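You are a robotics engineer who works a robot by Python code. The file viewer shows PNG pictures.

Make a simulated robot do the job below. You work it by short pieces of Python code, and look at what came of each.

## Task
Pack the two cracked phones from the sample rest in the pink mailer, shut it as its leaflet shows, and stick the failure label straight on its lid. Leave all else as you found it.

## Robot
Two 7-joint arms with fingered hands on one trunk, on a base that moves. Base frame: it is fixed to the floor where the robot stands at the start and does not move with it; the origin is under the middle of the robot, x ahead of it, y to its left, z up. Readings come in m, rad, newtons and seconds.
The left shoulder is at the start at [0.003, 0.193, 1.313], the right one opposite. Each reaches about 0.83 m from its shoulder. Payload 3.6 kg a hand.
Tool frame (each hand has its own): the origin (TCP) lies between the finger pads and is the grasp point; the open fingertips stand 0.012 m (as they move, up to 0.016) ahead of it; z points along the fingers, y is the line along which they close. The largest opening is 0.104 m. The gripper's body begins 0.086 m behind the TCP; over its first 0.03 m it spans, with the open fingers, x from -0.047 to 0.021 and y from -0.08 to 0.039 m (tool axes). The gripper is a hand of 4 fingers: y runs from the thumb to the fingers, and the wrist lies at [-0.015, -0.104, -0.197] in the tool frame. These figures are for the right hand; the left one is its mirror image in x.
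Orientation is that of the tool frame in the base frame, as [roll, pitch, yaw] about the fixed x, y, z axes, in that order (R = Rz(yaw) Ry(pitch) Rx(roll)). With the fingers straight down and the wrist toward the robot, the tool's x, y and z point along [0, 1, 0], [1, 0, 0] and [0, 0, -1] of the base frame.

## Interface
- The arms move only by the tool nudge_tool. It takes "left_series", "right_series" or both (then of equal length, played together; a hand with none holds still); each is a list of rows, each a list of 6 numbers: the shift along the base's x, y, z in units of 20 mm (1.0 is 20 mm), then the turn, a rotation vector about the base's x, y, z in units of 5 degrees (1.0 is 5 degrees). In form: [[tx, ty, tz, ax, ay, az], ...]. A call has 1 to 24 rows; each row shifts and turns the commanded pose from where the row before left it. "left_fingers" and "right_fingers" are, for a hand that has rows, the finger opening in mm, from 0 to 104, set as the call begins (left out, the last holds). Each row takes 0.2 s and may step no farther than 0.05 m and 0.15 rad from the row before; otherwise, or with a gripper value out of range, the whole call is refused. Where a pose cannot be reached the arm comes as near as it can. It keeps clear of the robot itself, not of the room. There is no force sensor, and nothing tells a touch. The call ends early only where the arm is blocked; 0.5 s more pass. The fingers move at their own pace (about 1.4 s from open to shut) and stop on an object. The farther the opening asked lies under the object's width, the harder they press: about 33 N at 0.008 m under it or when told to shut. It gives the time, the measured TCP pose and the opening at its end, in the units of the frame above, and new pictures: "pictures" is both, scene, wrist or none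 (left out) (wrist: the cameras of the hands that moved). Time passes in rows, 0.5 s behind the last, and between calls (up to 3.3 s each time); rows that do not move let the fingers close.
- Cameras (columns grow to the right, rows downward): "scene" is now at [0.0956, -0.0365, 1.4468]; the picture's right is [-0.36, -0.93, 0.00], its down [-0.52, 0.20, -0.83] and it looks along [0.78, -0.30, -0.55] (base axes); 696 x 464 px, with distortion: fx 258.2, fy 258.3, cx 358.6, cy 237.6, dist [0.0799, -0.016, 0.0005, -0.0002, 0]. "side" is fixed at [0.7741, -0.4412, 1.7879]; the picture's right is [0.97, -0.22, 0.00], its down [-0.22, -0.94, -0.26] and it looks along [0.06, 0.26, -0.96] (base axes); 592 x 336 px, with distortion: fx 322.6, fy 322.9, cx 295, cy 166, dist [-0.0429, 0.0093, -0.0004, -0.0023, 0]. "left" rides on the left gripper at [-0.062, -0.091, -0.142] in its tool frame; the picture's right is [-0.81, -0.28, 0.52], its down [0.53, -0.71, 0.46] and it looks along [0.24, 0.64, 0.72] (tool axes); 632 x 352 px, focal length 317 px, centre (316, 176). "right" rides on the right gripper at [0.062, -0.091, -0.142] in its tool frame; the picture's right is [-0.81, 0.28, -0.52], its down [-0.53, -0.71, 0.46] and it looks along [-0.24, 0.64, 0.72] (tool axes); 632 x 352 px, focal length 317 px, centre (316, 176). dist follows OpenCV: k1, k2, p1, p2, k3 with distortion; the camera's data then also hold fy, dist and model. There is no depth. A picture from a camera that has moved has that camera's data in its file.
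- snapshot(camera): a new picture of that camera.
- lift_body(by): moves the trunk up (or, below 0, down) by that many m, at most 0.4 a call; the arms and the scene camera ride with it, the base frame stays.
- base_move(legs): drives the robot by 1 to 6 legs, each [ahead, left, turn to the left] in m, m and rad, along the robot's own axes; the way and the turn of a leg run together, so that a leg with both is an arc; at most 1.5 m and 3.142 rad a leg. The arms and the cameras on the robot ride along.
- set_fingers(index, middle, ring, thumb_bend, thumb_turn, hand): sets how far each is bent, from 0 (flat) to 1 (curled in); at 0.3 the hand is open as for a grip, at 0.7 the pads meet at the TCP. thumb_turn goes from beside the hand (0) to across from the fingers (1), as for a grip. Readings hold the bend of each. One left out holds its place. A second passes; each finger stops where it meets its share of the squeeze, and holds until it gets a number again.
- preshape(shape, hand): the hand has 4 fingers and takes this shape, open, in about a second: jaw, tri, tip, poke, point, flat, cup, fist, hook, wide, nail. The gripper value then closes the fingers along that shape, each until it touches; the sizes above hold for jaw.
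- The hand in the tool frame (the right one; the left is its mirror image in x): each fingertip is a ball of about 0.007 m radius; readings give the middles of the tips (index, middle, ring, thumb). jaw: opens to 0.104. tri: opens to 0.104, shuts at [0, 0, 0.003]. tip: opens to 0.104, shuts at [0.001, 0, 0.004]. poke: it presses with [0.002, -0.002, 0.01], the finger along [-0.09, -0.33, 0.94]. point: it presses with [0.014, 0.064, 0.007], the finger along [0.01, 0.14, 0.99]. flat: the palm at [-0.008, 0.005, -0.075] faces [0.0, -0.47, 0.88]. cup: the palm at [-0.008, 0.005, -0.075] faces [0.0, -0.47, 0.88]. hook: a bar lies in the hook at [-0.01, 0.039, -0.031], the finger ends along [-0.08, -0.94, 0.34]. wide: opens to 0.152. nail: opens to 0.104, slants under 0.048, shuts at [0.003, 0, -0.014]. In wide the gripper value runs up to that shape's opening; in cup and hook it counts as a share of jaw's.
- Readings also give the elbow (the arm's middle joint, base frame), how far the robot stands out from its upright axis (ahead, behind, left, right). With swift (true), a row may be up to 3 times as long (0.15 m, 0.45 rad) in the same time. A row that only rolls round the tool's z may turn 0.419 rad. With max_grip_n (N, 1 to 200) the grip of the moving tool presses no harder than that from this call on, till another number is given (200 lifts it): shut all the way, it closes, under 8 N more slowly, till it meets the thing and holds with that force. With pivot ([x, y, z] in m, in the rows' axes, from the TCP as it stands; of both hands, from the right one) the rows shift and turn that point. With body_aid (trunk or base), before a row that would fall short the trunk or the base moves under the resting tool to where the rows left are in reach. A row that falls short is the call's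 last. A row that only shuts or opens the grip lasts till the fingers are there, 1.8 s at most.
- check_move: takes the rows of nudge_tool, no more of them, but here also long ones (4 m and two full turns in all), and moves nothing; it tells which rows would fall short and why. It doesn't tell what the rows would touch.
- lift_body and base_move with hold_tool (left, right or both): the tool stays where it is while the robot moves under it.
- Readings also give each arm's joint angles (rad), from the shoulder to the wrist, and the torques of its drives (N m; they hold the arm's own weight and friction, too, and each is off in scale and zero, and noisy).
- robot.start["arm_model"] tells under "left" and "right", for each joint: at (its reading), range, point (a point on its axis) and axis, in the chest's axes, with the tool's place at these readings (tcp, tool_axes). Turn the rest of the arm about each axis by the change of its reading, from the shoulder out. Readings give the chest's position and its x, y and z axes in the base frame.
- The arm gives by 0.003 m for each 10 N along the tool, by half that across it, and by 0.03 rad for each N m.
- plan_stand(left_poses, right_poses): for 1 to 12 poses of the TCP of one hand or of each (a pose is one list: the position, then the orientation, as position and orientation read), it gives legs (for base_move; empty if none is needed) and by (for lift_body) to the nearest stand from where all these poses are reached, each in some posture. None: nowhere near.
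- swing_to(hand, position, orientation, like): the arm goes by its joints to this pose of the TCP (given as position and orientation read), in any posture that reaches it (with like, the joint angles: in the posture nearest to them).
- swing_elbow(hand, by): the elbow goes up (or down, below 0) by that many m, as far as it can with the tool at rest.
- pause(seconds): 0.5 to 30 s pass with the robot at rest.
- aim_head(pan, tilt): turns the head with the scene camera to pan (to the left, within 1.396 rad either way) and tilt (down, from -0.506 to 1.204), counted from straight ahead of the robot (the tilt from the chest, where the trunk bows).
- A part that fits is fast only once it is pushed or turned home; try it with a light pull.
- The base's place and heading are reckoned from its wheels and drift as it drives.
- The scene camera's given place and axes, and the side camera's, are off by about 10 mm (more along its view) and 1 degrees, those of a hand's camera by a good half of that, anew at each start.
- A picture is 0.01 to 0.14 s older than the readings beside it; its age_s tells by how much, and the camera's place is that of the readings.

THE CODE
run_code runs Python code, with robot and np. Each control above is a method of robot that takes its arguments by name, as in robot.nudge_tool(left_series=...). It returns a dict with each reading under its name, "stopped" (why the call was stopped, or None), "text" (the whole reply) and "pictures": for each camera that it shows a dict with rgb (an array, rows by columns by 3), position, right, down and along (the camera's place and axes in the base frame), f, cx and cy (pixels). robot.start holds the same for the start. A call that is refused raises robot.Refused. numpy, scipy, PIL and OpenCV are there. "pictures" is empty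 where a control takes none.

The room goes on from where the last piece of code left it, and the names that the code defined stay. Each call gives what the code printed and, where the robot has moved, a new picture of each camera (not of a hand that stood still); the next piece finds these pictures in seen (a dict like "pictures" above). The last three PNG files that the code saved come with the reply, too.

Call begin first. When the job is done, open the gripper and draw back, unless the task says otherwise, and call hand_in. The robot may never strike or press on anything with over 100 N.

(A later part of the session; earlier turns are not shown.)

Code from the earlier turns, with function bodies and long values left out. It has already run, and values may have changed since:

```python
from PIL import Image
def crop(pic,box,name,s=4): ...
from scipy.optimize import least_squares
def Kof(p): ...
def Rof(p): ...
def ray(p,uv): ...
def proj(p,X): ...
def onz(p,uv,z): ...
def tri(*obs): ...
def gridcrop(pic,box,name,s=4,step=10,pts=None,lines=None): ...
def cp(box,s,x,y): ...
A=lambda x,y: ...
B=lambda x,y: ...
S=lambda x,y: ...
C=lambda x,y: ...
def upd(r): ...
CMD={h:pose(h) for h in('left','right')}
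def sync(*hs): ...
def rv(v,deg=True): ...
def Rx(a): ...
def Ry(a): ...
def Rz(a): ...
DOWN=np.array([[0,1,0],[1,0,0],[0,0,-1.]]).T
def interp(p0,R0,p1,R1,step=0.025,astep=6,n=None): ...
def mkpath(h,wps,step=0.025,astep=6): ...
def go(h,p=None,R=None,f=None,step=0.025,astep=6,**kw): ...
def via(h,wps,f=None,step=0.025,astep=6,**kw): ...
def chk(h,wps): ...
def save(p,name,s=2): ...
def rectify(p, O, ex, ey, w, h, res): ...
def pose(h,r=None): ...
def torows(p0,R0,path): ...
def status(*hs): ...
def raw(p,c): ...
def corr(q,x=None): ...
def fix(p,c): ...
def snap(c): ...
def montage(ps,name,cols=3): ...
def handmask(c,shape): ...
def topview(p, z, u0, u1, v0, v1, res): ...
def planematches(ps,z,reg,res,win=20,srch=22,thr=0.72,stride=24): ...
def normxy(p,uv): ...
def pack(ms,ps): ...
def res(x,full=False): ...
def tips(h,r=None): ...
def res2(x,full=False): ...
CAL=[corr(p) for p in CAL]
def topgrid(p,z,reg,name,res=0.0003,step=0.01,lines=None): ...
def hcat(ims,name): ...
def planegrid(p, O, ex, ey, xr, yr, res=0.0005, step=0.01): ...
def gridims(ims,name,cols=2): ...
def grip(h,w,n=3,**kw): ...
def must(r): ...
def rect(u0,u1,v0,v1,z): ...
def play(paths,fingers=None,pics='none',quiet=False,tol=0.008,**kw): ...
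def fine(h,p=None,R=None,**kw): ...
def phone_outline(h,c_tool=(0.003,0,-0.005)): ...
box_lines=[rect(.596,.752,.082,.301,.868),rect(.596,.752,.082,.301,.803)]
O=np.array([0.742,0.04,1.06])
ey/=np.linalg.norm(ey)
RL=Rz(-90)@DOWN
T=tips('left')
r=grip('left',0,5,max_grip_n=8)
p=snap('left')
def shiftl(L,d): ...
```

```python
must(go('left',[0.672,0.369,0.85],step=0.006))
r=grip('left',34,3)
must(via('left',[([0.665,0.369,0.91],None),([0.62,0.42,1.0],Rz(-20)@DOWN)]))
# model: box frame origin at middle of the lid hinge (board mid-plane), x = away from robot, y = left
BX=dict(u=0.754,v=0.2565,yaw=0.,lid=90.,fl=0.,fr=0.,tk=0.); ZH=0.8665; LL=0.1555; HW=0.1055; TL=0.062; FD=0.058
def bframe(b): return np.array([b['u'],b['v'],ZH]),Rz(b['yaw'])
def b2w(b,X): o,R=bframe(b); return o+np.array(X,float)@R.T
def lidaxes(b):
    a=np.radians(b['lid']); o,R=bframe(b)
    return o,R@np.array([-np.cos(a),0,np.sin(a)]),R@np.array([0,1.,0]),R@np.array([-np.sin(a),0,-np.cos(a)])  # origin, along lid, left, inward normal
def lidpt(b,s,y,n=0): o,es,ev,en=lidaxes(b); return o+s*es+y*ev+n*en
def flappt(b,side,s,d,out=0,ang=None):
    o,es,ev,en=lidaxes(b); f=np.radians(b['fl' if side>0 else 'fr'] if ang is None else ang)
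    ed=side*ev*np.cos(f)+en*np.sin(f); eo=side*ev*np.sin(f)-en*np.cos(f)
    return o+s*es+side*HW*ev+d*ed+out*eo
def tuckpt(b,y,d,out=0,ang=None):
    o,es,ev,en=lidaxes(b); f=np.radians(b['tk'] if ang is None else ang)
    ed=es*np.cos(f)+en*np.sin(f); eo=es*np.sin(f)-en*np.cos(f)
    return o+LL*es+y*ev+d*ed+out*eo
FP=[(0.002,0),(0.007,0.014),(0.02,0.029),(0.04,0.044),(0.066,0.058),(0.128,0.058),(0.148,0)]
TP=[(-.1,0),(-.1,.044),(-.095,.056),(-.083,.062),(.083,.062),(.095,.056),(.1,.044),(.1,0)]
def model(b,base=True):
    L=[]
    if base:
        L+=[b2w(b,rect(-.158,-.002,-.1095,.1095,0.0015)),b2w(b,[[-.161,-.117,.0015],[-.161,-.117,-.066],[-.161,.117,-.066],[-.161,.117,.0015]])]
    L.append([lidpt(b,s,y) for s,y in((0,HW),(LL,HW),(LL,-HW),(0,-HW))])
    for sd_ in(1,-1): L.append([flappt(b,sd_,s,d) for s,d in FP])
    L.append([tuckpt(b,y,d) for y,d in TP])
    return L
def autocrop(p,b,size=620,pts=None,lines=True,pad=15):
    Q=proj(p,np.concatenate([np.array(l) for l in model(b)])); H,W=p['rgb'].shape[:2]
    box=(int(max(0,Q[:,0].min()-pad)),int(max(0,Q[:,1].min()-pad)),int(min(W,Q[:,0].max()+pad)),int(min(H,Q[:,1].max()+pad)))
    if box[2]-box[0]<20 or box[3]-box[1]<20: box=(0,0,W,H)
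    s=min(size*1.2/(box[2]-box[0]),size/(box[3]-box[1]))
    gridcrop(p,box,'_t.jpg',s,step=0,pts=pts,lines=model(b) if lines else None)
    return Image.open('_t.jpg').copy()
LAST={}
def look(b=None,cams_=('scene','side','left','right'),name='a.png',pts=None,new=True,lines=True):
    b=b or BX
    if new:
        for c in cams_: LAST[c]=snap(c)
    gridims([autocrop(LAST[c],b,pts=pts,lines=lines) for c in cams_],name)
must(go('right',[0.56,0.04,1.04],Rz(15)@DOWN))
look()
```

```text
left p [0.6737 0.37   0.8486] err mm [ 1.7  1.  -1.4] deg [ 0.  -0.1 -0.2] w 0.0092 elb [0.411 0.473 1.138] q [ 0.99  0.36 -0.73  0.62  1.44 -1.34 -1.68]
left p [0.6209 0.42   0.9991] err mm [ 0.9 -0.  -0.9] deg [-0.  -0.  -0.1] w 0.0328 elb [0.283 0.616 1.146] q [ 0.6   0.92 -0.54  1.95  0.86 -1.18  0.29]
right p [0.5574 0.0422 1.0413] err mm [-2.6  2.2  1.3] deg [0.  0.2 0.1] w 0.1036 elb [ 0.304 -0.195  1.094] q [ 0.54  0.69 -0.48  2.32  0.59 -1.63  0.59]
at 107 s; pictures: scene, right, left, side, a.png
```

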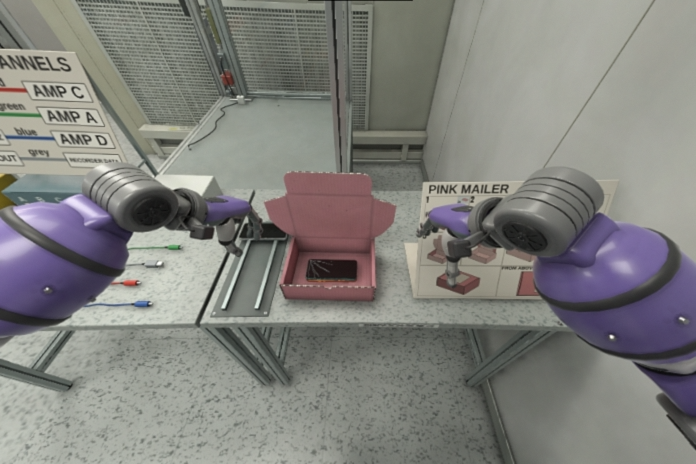

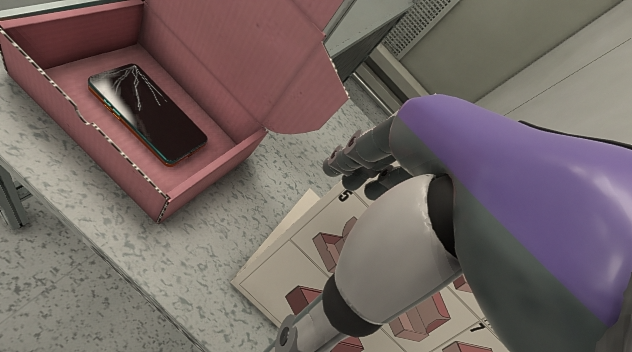

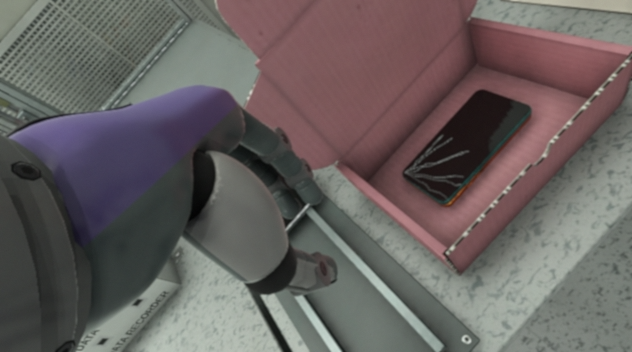

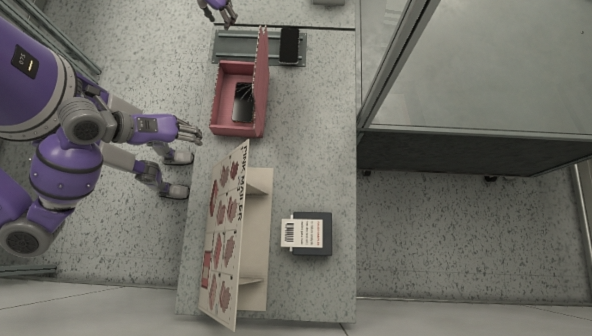

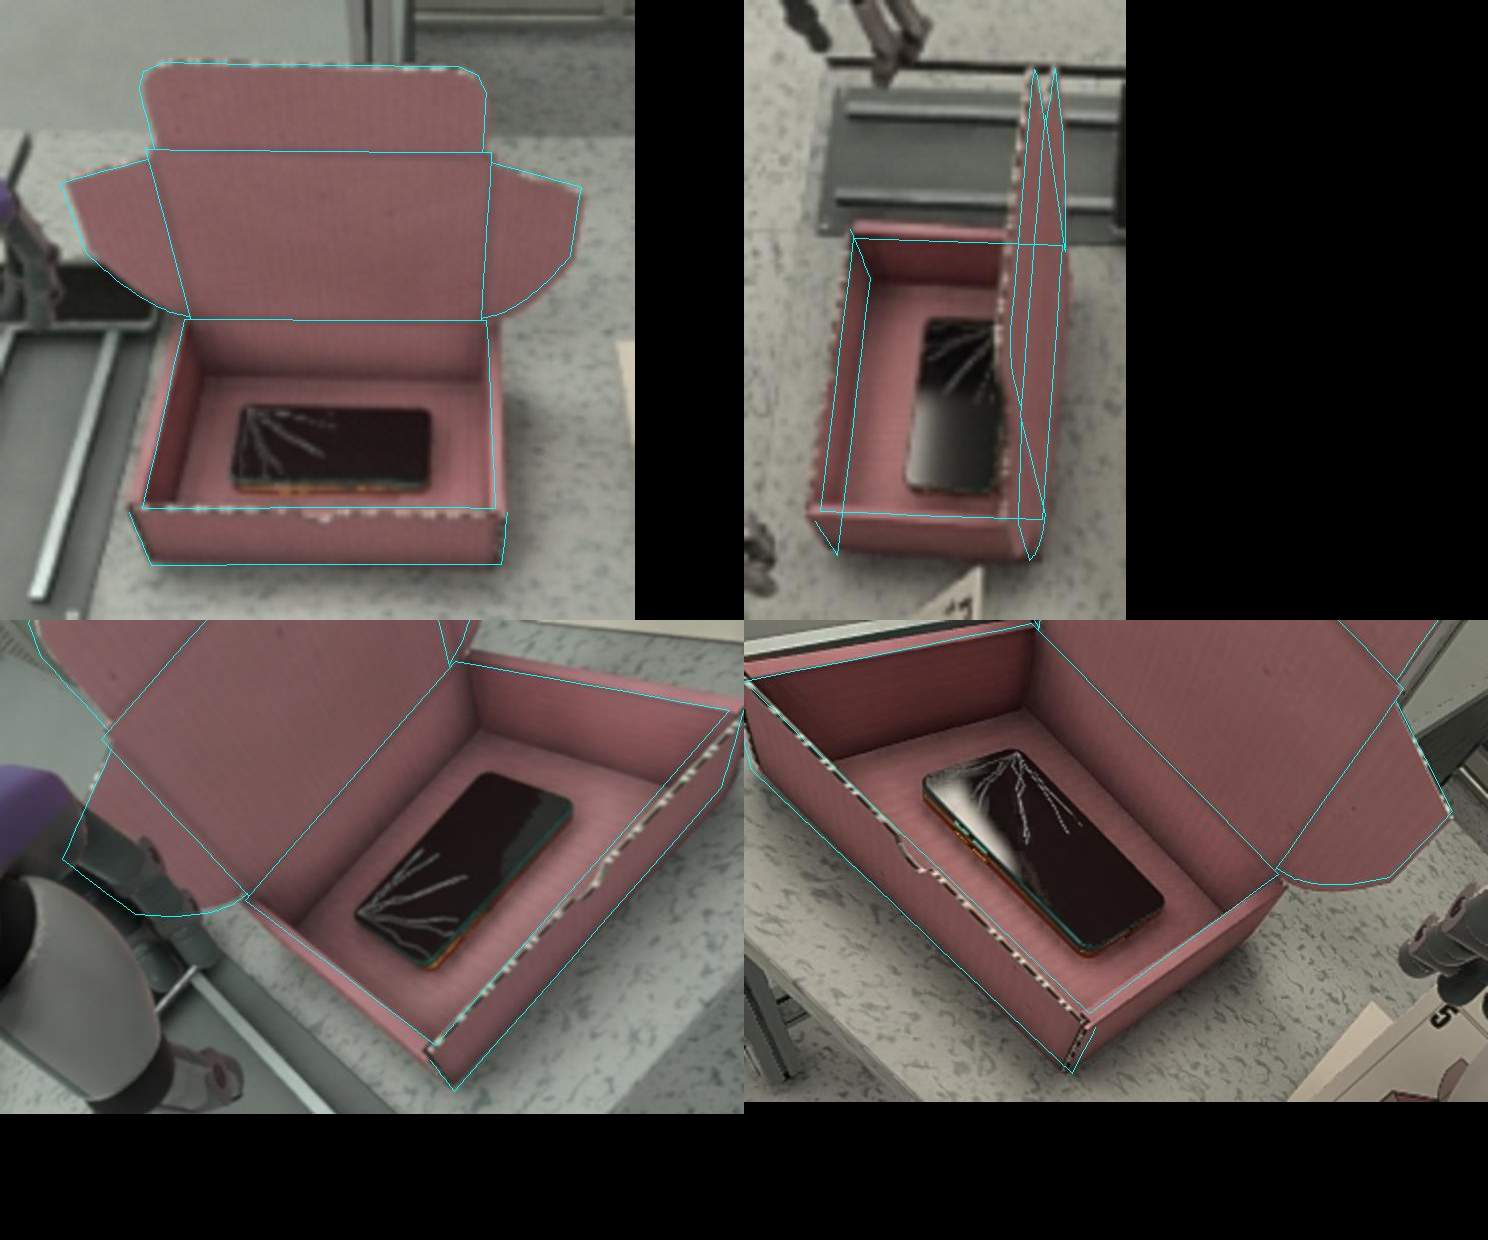

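```python
_raw=raw
def raw(p,c):
    q=_raw(p,c)
    if c=='side': q['f']=p['f']*1.0095; q['fy']=p['fy']*1.0095
    return q
BX['lid']=89.5
SIDE_L=np.array([[0,0,-1],[1,0,0],[0,-1,0.]]).T
wl=[([0.66,0.47,1.06],Rx(-45)@DOWN),([0.753,0.45,1.06],SIDE_L),([0.753,0.40,1.06],SIDE_L)]
chk('left',wl+[([0.753,0.335,1.06],SIDE_L)])
IDX_R=np.array([0.006,0.059,0.003])
def tcp_for(tip,R,off): return np.array(tip)-R@off
t0=flappt(BX,-1,0.105,0.043,0.016,0); print(t0)
wr=[([0.62,0.10,1.10],DOWN),(tcp_for(t0,DOWN,IDX_R)+[0,0,0.09],DOWN)]
chk('right',wr+[(tcp_for(t0,DOWN,IDX_R),DOWN),(tcp_for(flappt(BX,-1,0.105,0.043,0.0085,135),DOWN,IDX_R),DOWN)])
must(via('left',wl,f=40))
must(via('right',wr))
look(pts=list(tips('left'))+list(tips('right')))
```

```text
left hand would fall short: row 2 (row 2: the arm is stretched; short by 0.007 m and 0.052 rad; another posture of the arm reaches the last pose; with body_aid the robot looks for a place from which the rows are in reach)
left fingertips at the last pose, as now bent (base frame): [[0.837, 0.119, 1.067], [0.837, 0.119, 1.05], [0.823, 0.185, 1.034], [0.79, 0.133, 1.057]]
[0.7691 0.108  0.9716]
every row is in reach
right fingertips at the last pose, as now bent (base frame): [[0.735, -0.014, 0.972], [0.732, -0.031, 0.971], [0.727, -0.048, 0.975], [0.621, 0.01, 0.973]]
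MSG ['left hand out of reach, approached as far as the arm can: row 17 (row 17: the arm is stretched; short by 0.007 m and 0.052 rad)']
SHORT
left p [0.7465 0.4517 1.0607] err mm [-6.5 51.7  0.7] deg [ 3.  -0.4 -0.3] w 0.0378 elb [0.419 0.519 1.177] q [ 1.09  0.47 -0.09  0.19  1.95 -1.42 -0.38]
Traceback (most recent call last):
  File "code28", line 16, in <module>
    must(via('left',wl,f=40))
    ~~~~^^^^^^^^^^^^^^^^^^^^^
  File "code18", line 23, in must
    if r.get('bad') or r.get('stopped'): raise SystemError('move fell short')
                                         ^^^^^^^^^^^^^^^^^^^^^^^^^^^^^^^^^^^^
SystemError: move fell short
at 111 s; pictures: scene, left, side
```

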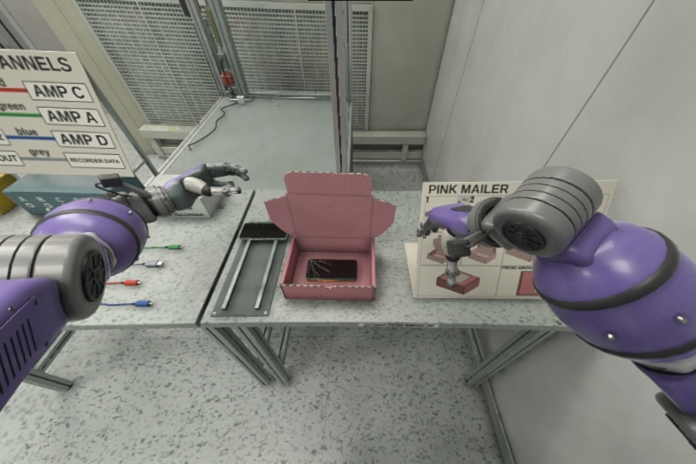

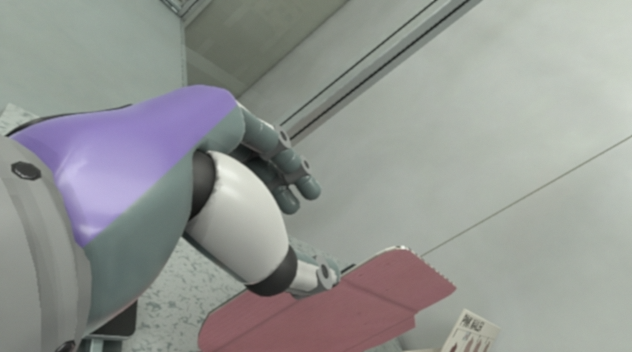

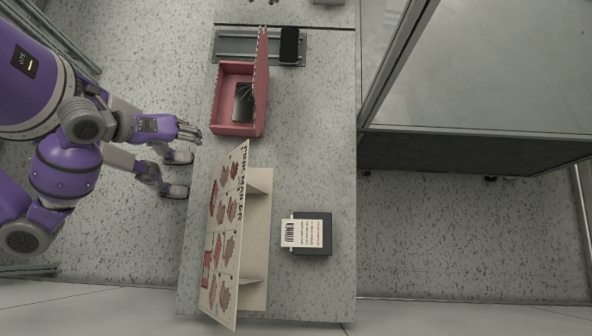

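```python
def chk(h,wps,verbose=False):
    p0,R0=CMD[h]; path=[]
    for p,R in wps:
        p0=p0 if p is None else np.array(p,float); R0=R0 if R is None else R; path.append((p0,R0))
    r=robot.check_move(**{h+'_series':torows(*CMD[h],path)}); ok='every row is in reach' in r['text']
    if verbose or not ok: print(r['text'][:500])
    return ok
wl=[([0.745,0.41,1.06],SIDE_L),([0.753,0.385,1.06],SIDE_L)]
assert chk('left',wl+[([0.753,0.335,1.06],SIDE_L)])
must(via('left',wl,f=40))
must(via('right',wr))
look(pts=list(tips('left'))+list(tips('right')))
```

```text
left p [0.7543 0.3848 1.0591] err mm [ 1.3 -0.2 -0.9] deg [-0.2  0.3 -0.1] w 0.0378 elb [0.38  0.494 1.11 ] q [ 0.83  0.39 -0.04  0.69  1.94 -1.22 -0.14]
right p [0.7075 0.103  1.0665] err mm [-2.5  1.   1.9] deg [0.3 0.4 0.1] w 0.1036 elb [ 0.421 -0.086  1.126] q [ 0.96  0.31 -0.65  1.7   0.36 -1.66  0.68]
at 115 s; pictures: scene, right, left, side, a.png
```

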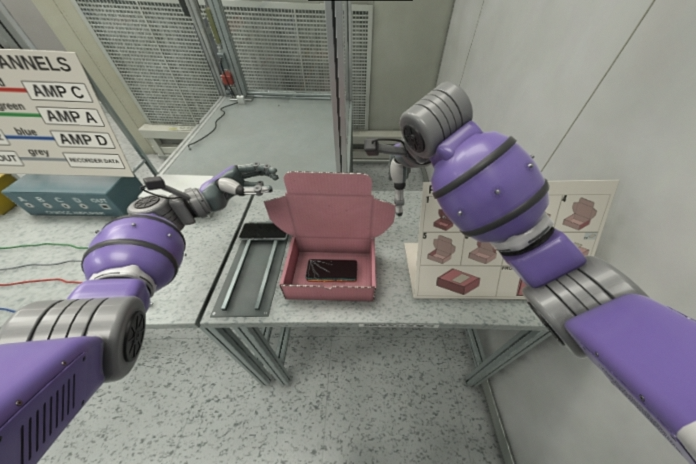

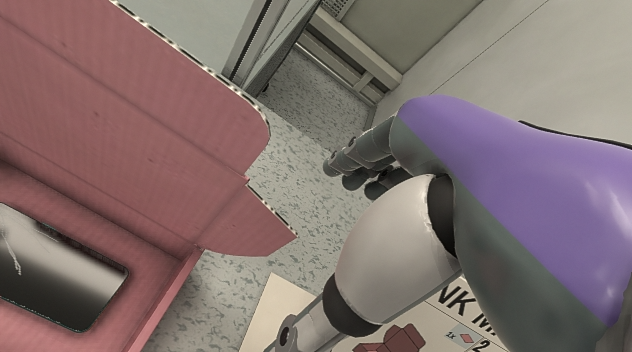

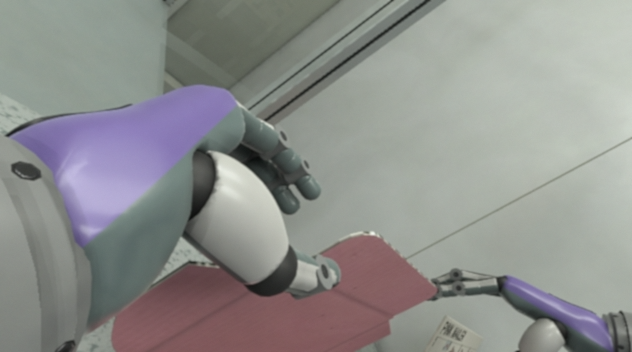

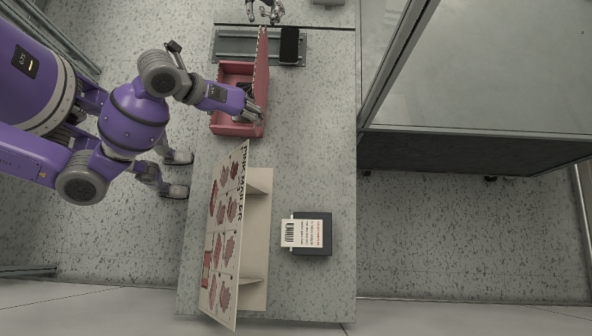

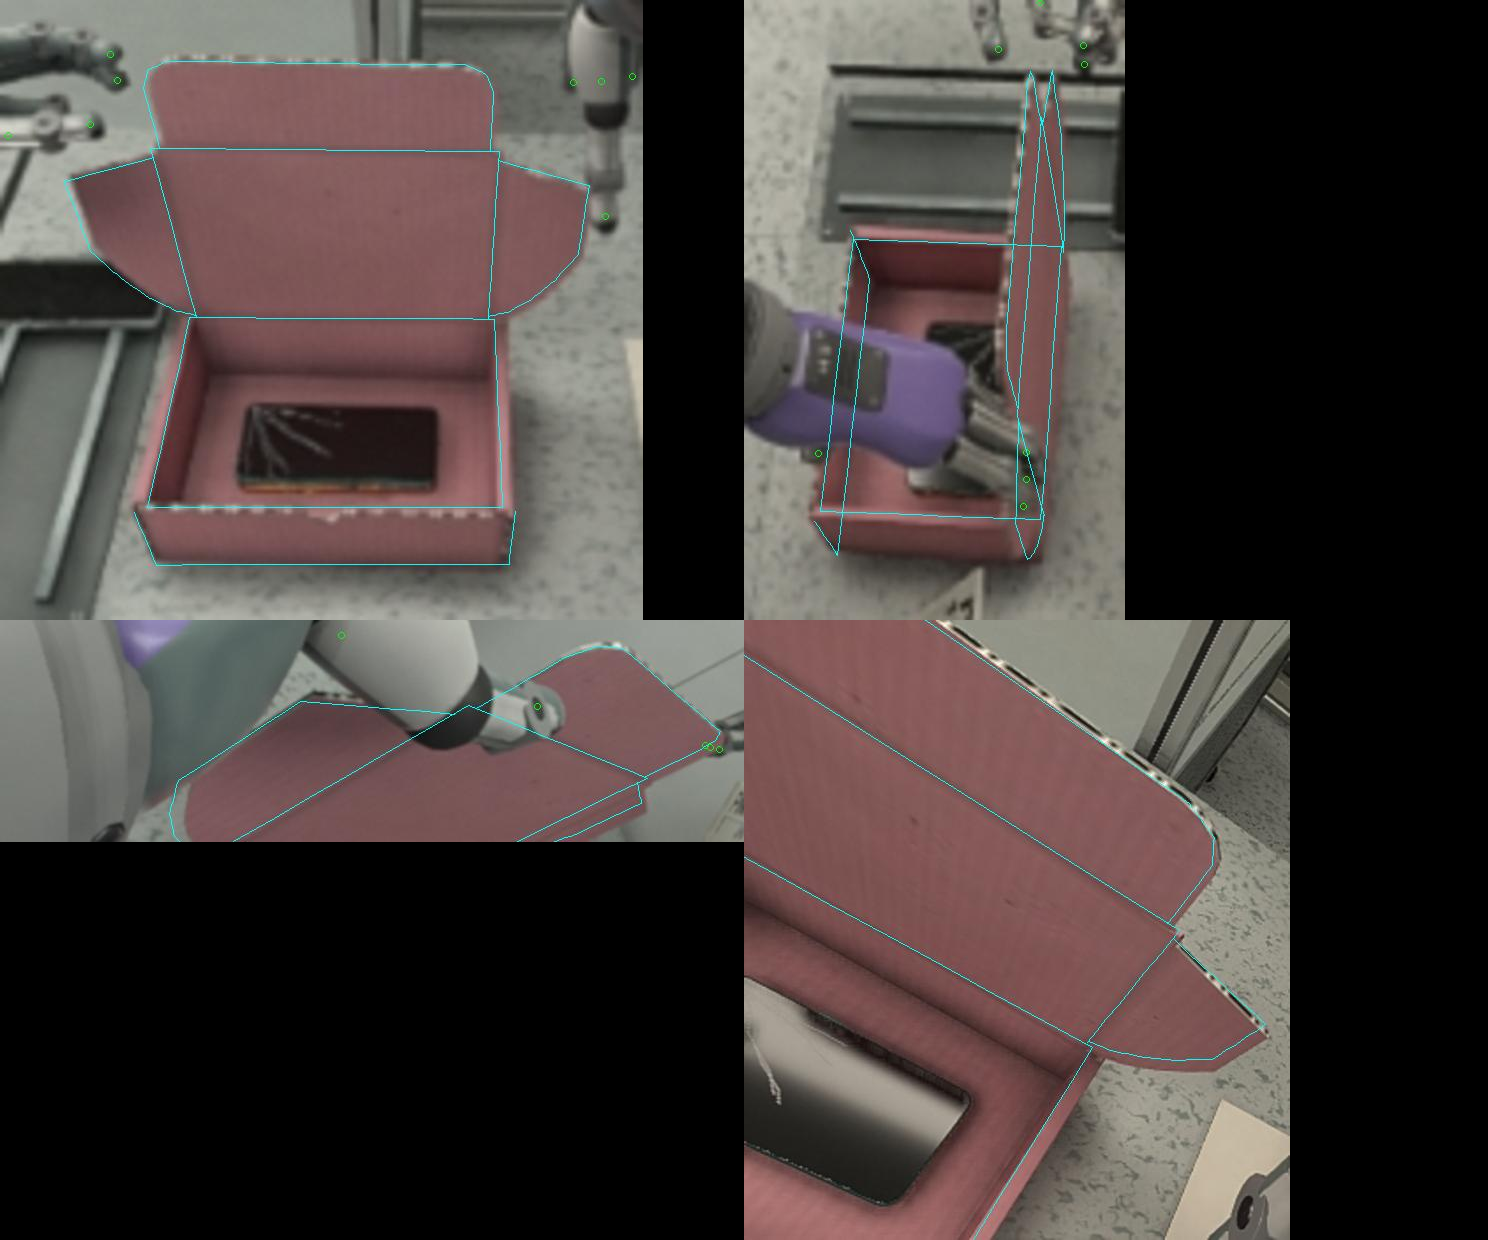

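```python
BX['v']=0.2555
must(go('left',[0.7525,0.337,1.06],step=0.012))
r=grip('left',0,5,max_grip_n=8); print(r['left_grip_width'])
must(go('right',tcp_for(t0,DOWN,IDX_R),step=0.015))
def flaparc(side,a0,a1,R,off,s=0.105,d=0.043,out=0.0085,da=6):
    n=max(1,int(np.ceil(abs(a1-a0)/da)))
    Rf=R if callable(R) else (lambda a:R)
    return [(tcp_for(flappt(BX,side,s,d,out,a),Rf(a),off),Rf(a)) for a in np.linspace(a0,a1,n+1)]
must(via('right',flaparc(-1,0,60,DOWN,IDX_R)))
BX['fr']=65
look(pts=list(tips('right')))
```

```text
left p [0.7528 0.3369 1.0599] err mm [ 0.3 -0.1 -0.1] deg [-0.2  0.3 -0.1] w 0.0378 elb [0.367 0.479 1.09 ] q [ 0.75  0.32 -0.06  0.87  1.9  -1.1  -0.06]
0.0
right p [0.7097 0.102  0.9758] err mm [-0.4 -0.   1.2] deg [0.2 0.1 0. ] w 0.1037 elb [ 0.391 -0.089  1.096] q [ 0.82  0.33 -0.72  1.6   0.28 -1.44  0.7 ]
right p [0.6589 0.1161 0.9765] err mm [-2.2  1.   2.3] deg [ 0.5  0.2 -0.2] w 0.1014 elb [ 0.369 -0.096  1.079] q [ 0.72  0.35 -0.74  1.81  0.23 -1.54  0.78]
at 123 s; pictures: scene, right, left, side, a.png
```

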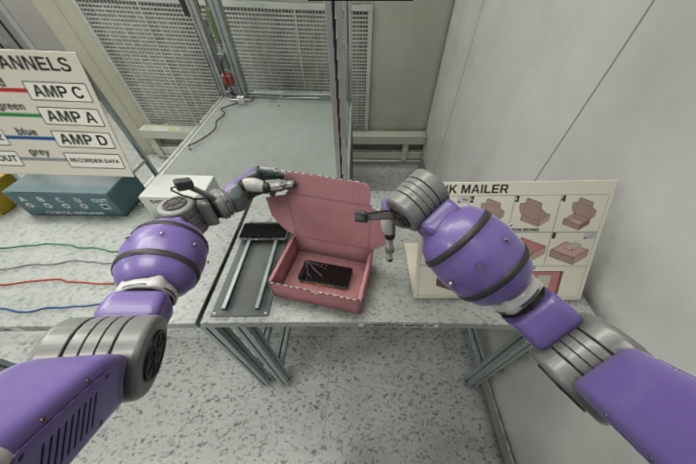

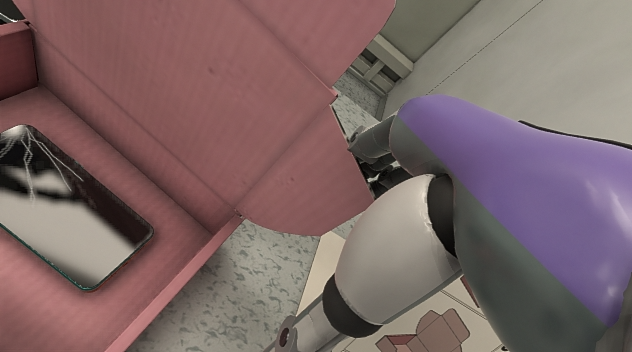

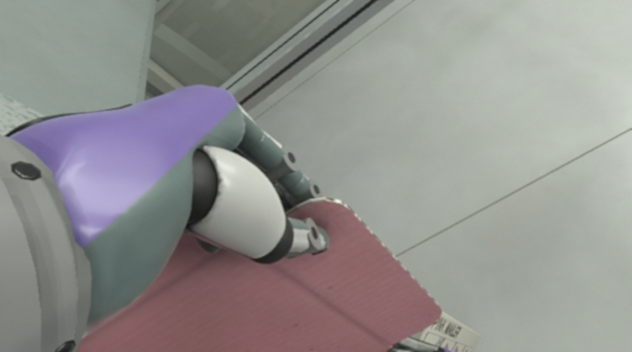

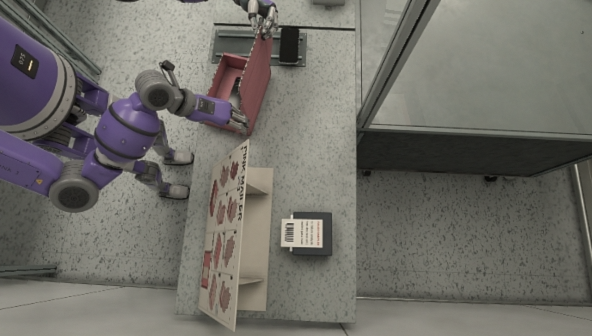

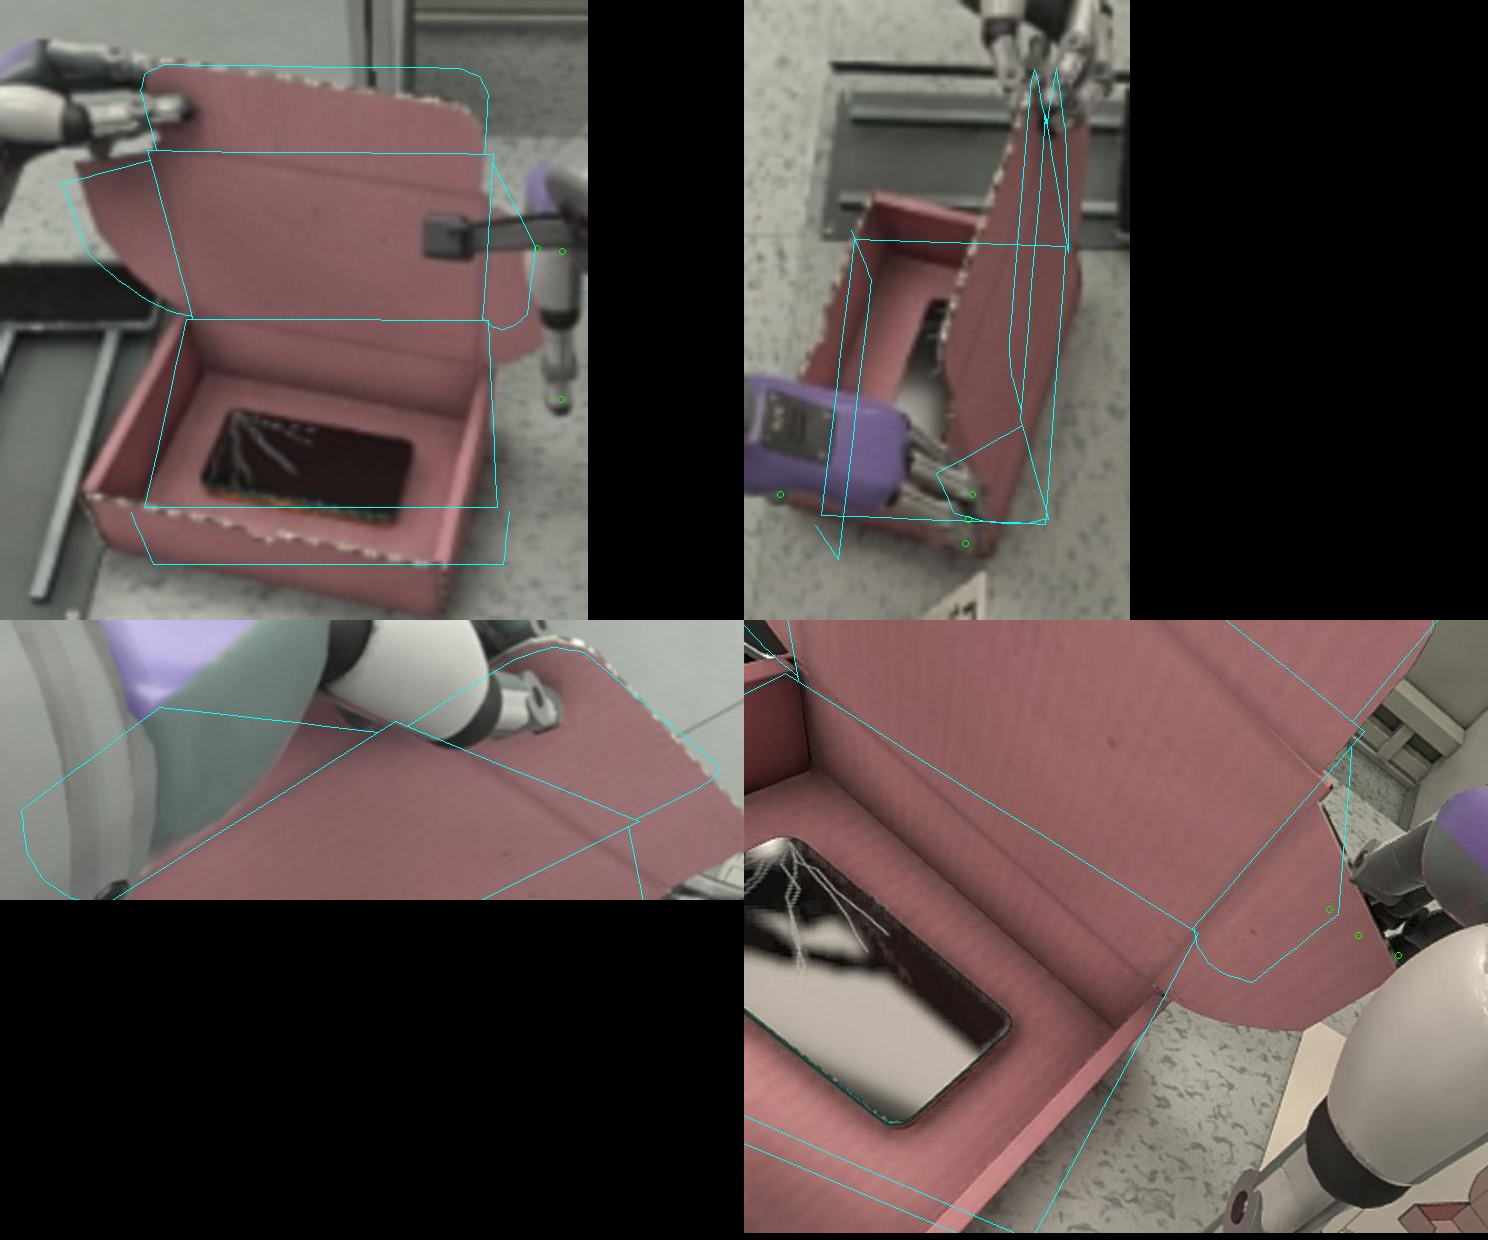

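```python
gridcrop(LAST['right'],(0,0,420,352),'a.png',3.4)
gridcrop(LAST['scene'],(255,160,400,320),'b.png',7)
```

```text
at 123 s; pictures: a.png, b.png
```

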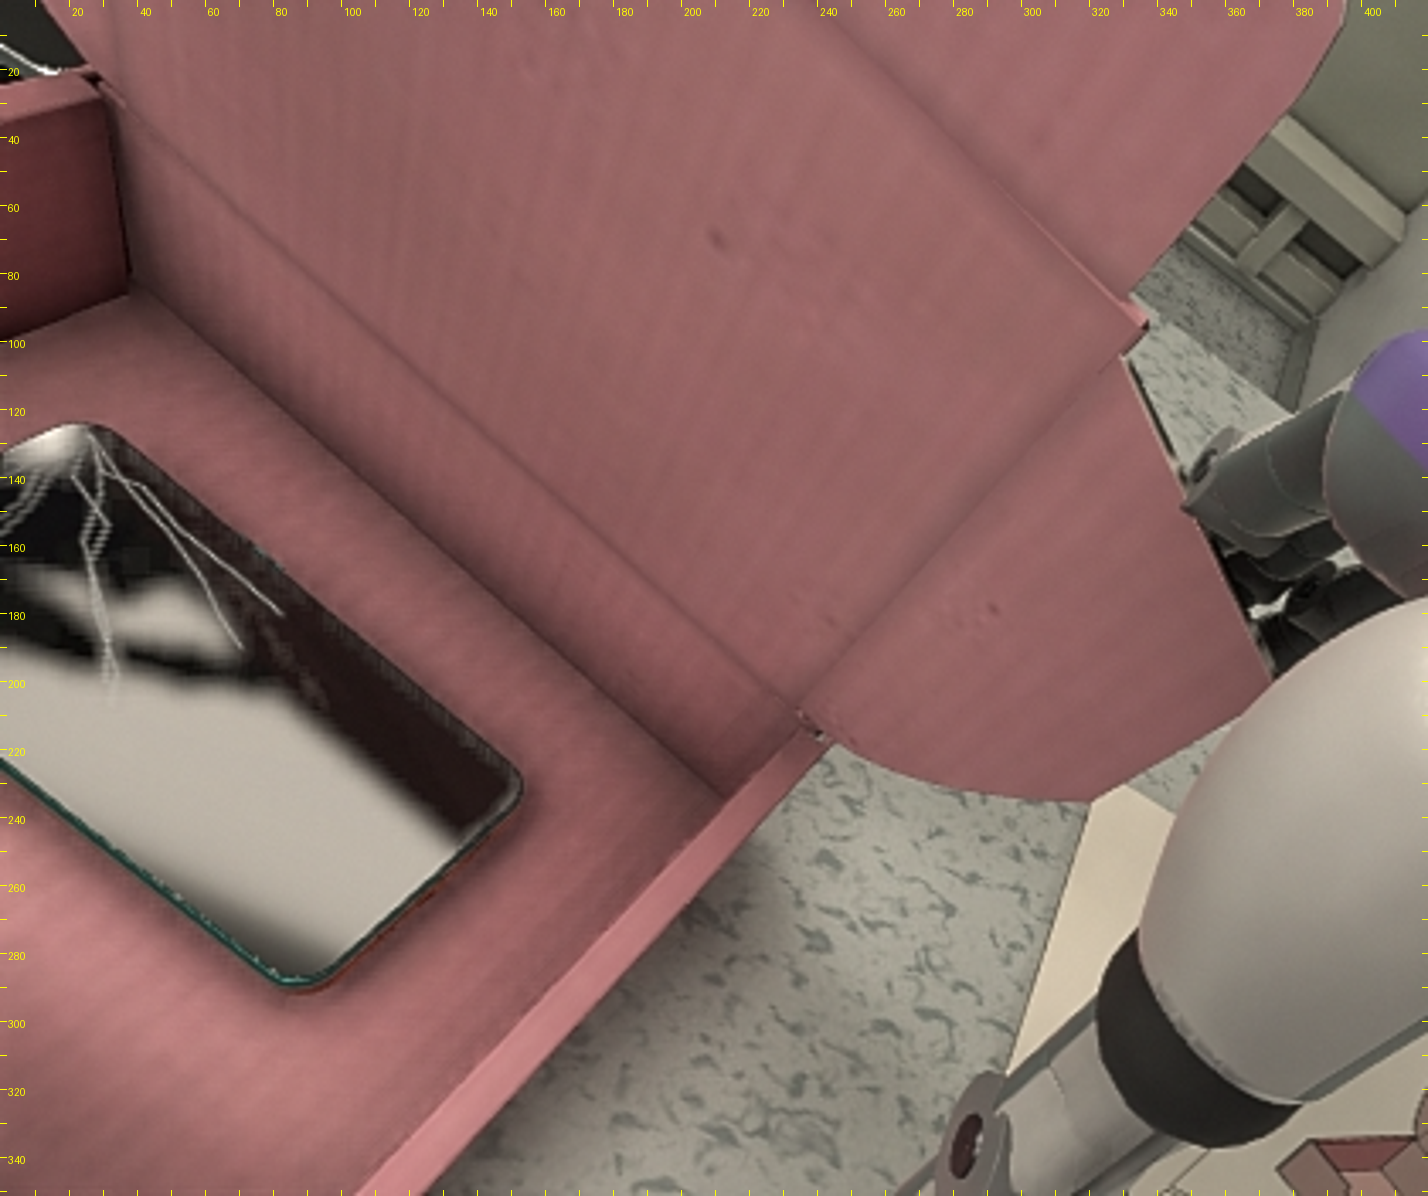

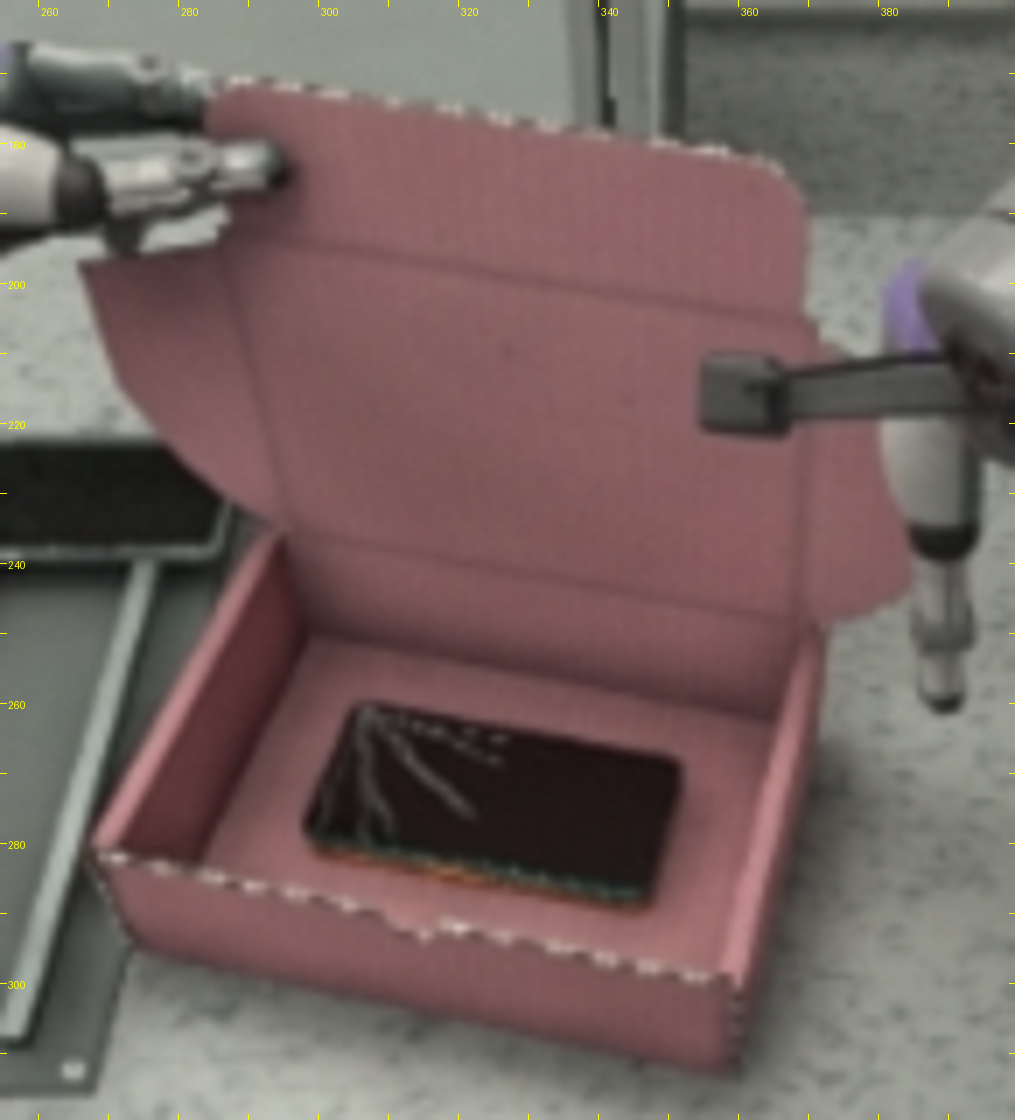

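```python
def mp(b,n):
    if n=='FLt': return b2w(b,[-.1595,.115,.0015])
    if n=='FRt': return b2w(b,[-.1595,-.115,.0015])
    if n=='FLb': return b2w(b,[-.161,.115,-.066])
    if n=='FRb': return b2w(b,[-.161,-.115,-.066])
    if n=='HL': return lidpt(b,0,HW)
    if n=='HR': return lidpt(b,0,-HW)
    if n=='LL': return lidpt(b,LL,HW)
    if n=='LR': return lidpt(b,LL,-HW)
    if n=='fl1': return flappt(b,1,.128,.059)
    if n=='fr1': return flappt(b,-1,.128,.059)
    if n=='fl2': return flappt(b,1,.064,.059)
    if n=='fr2': return flappt(b,-1,.064,.059)
    if n=='tL': return tuckpt(b,.083,.062)
    if n=='tR': return tuckpt(b,-.083,.062)
    if n=='iBL': return b2w(b,[-.002,.1095,-.0635])
    if n=='iBR': return b2w(b,[-.002,-.1095,-.0635])
def fit(obs,keys,b=None):
    b=dict(b or BX); sc_=dict(u=.05,v=.05,yaw=20,lid=30,fl=60,fr=60,tk=60); b0=dict(b)
    def f(x):
        c=dict(b); c.update(zip(keys,x))
        return np.concatenate([proj(p,mp(c,n))[0]-uv for p,n,uv in obs]+[[(c[k]-b0[k])/sc_[k] for k in keys]])
    s=least_squares(f,[b[k] for k in keys],x_scale=[sc_[k] for k in keys],loss='soft_l1',f_scale=2)
    b.update(zip(keys,[round(float(v),4) for v in s.x])); print(b); print(np.round(s.fun[:2*len(obs)].reshape(-1,2),1).tolist()); return b
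A=lambda x,y:cp((0,0),3.4,x,y); B=lambda x,y:cp((255,160),7,x,y); R_,S_=LAST['right'],LAST['scene']
BX['fr']=10
BX=fit([(R_,'HR',A(797,707)),(R_,'LR',A(1147,322)),(R_,'fr2',A(1090,802)),(R_,'iBL',A(133,287)),(S_,'FLt',B(93,850)),(S_,'FRt',B(738,982)),(S_,'FRb',B(735,1073)),(S_,'HL',B(290,535)),(S_,'fl1',B(79,265)),(S_,'LR',B(818,323)),(S_,'tL',B(245,82)),(S_,'tR',B(760,157))],['u','v','yaw','lid','fl','fr','tk'])
look(new=False)
```

```text
{'u': 0.7351, 'v': 0.2567, 'yaw': -12.2581, 'lid': 91.0769, 'fl': -0.8213, 'fr': 6.9282, 'tk': 1.3592}
[[0.6, 0.8], [0.2, 0.6], [-1.2, -0.9], [0.2, -1.3], [0.4, 1.3], [0.4, 0.4], [0.2, 0.8], [0.3, -0.2], [-0.5, -0.3], [0.3, -0.6], [-0.3, -0.1], [-0.3, -0.2]]
at 123 s; pictures: a.png
```

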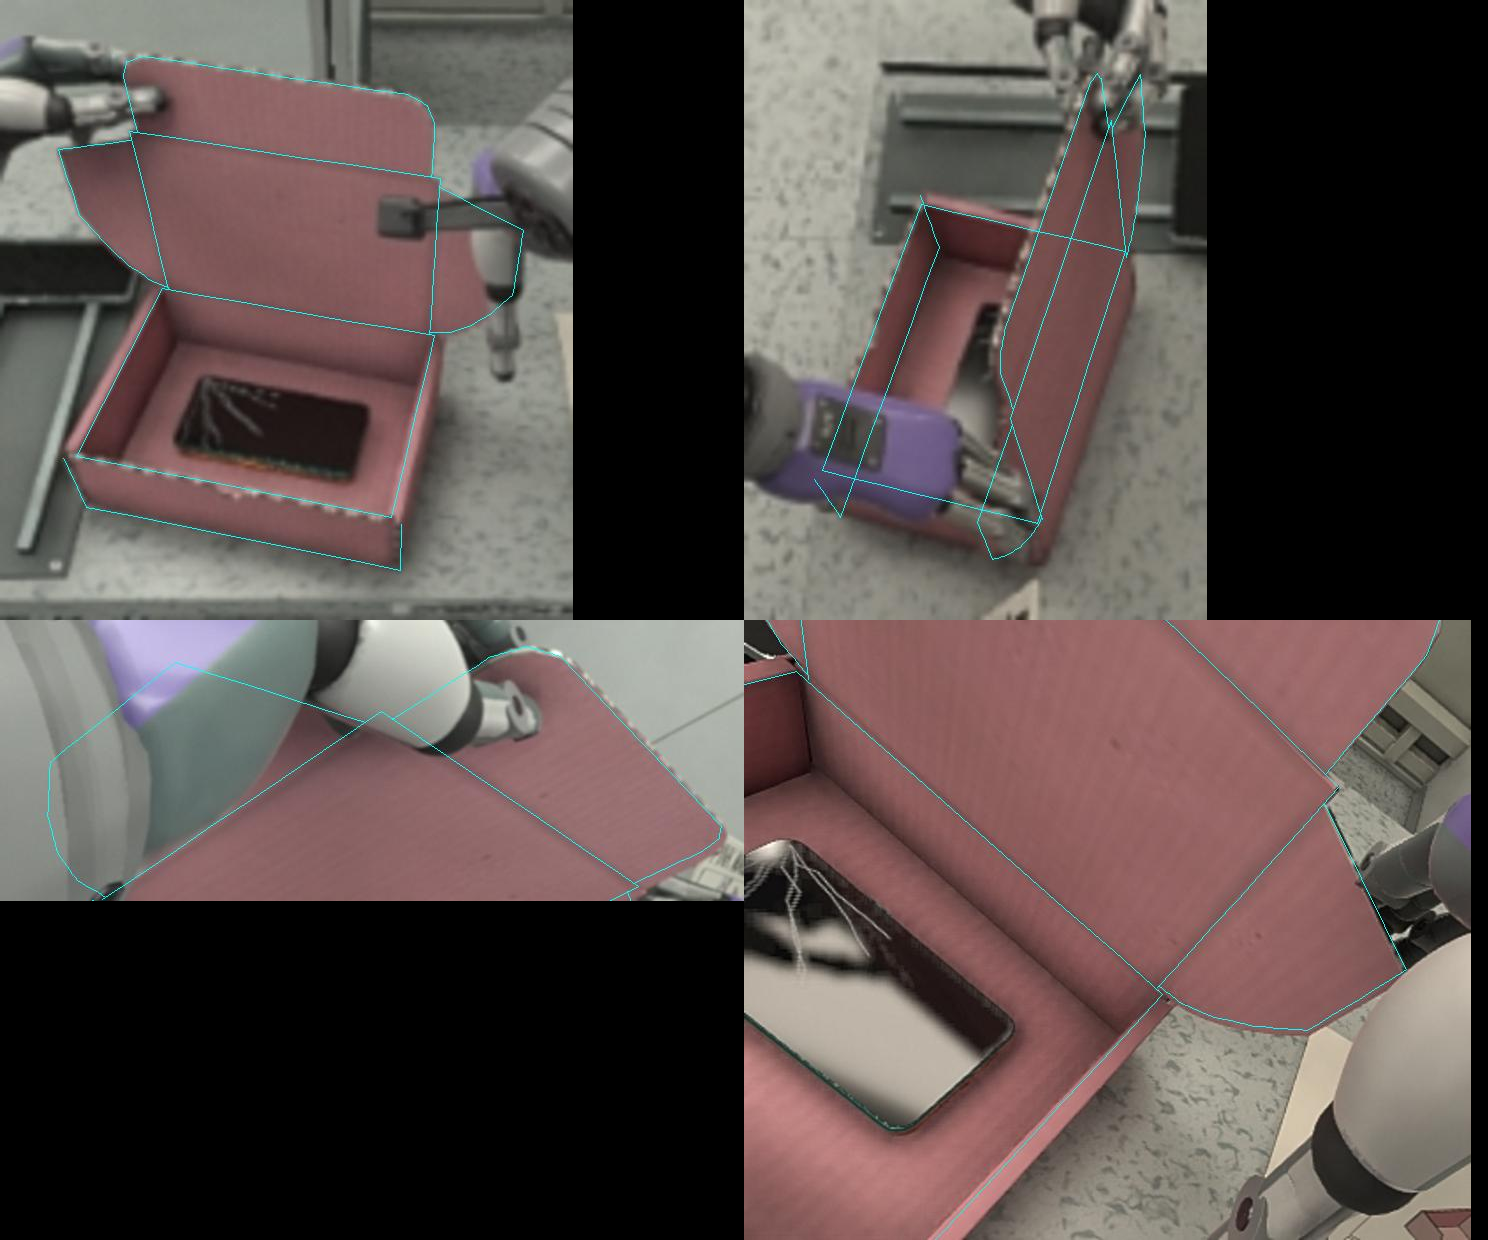

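```python
def flapframe(b,side,ang):
    o,es,ev,en=lidaxes(b); f=np.radians(ang)
    return es,side*ev*np.cos(f)+en*np.sin(f),side*ev*np.sin(f)-en*np.cos(f)
def flappinch(b,side,ang,lean=15,s=0.112,d=0.024):
    es,ed,eo=flapframe(b,side,ang); l=np.radians(lean)
    z=-es*np.cos(l)-ed*np.sin(l); return flappt(b,side,s,d,0,ang),np.array([np.cross(eo,z),eo,z]).T
b1=dict(BX,lid=90)
B0=dict(BX,u=0.7535,v=0.2555,yaw=0,lid=90)
for a in(0,30,60,80,100):
    print(a,chk('right',[flappinch(b1,-1,4)]+[flappinch(B0,-1,x) for x in np.linspace(0,a,4)]))
must(go('right',*flappinch(b1,-1,4),step=0.012))
r=grip('right',0,8,max_grip_n=30); print(r['right_grip_width'],np.array(r['right_fingertips']))
must(go('right',*flappinch(B0,-1,2),step=0.005,astep=2))
BX=dict(B0,fr=2)
look(pts=list(tips('right')))
```

```text
0 True
30 True
60 True
80 True
100 True
right p [0.703  0.132  0.9787] err mm [-3.   1.5  0.2] deg [0.2 0.5 0.2] w 0.1032 elb [ 0.37  -0.067  1.069] q [ 0.71  0.24 -0.61  1.67  0.17 -1.44  1.01]
0.0 [[ 0.0048  0.0185  0.0025]
 [-0.0117  0.0104  0.0082]
 [-0.0264  0.0141 -0.0008]
 [ 0.0021  0.0013  0.002 ]]
right p [0.7508 0.1275 0.9821] err mm [-1.9  1.4  3.6] deg [0.2 0.1 0.5] w 0.0 elb [ 0.398 -0.071  1.1  ] q [ 0.84  0.26 -0.59  1.41  0.42 -1.23  0.68]
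at 134 s; pictures: scene, right, side, a.png
```

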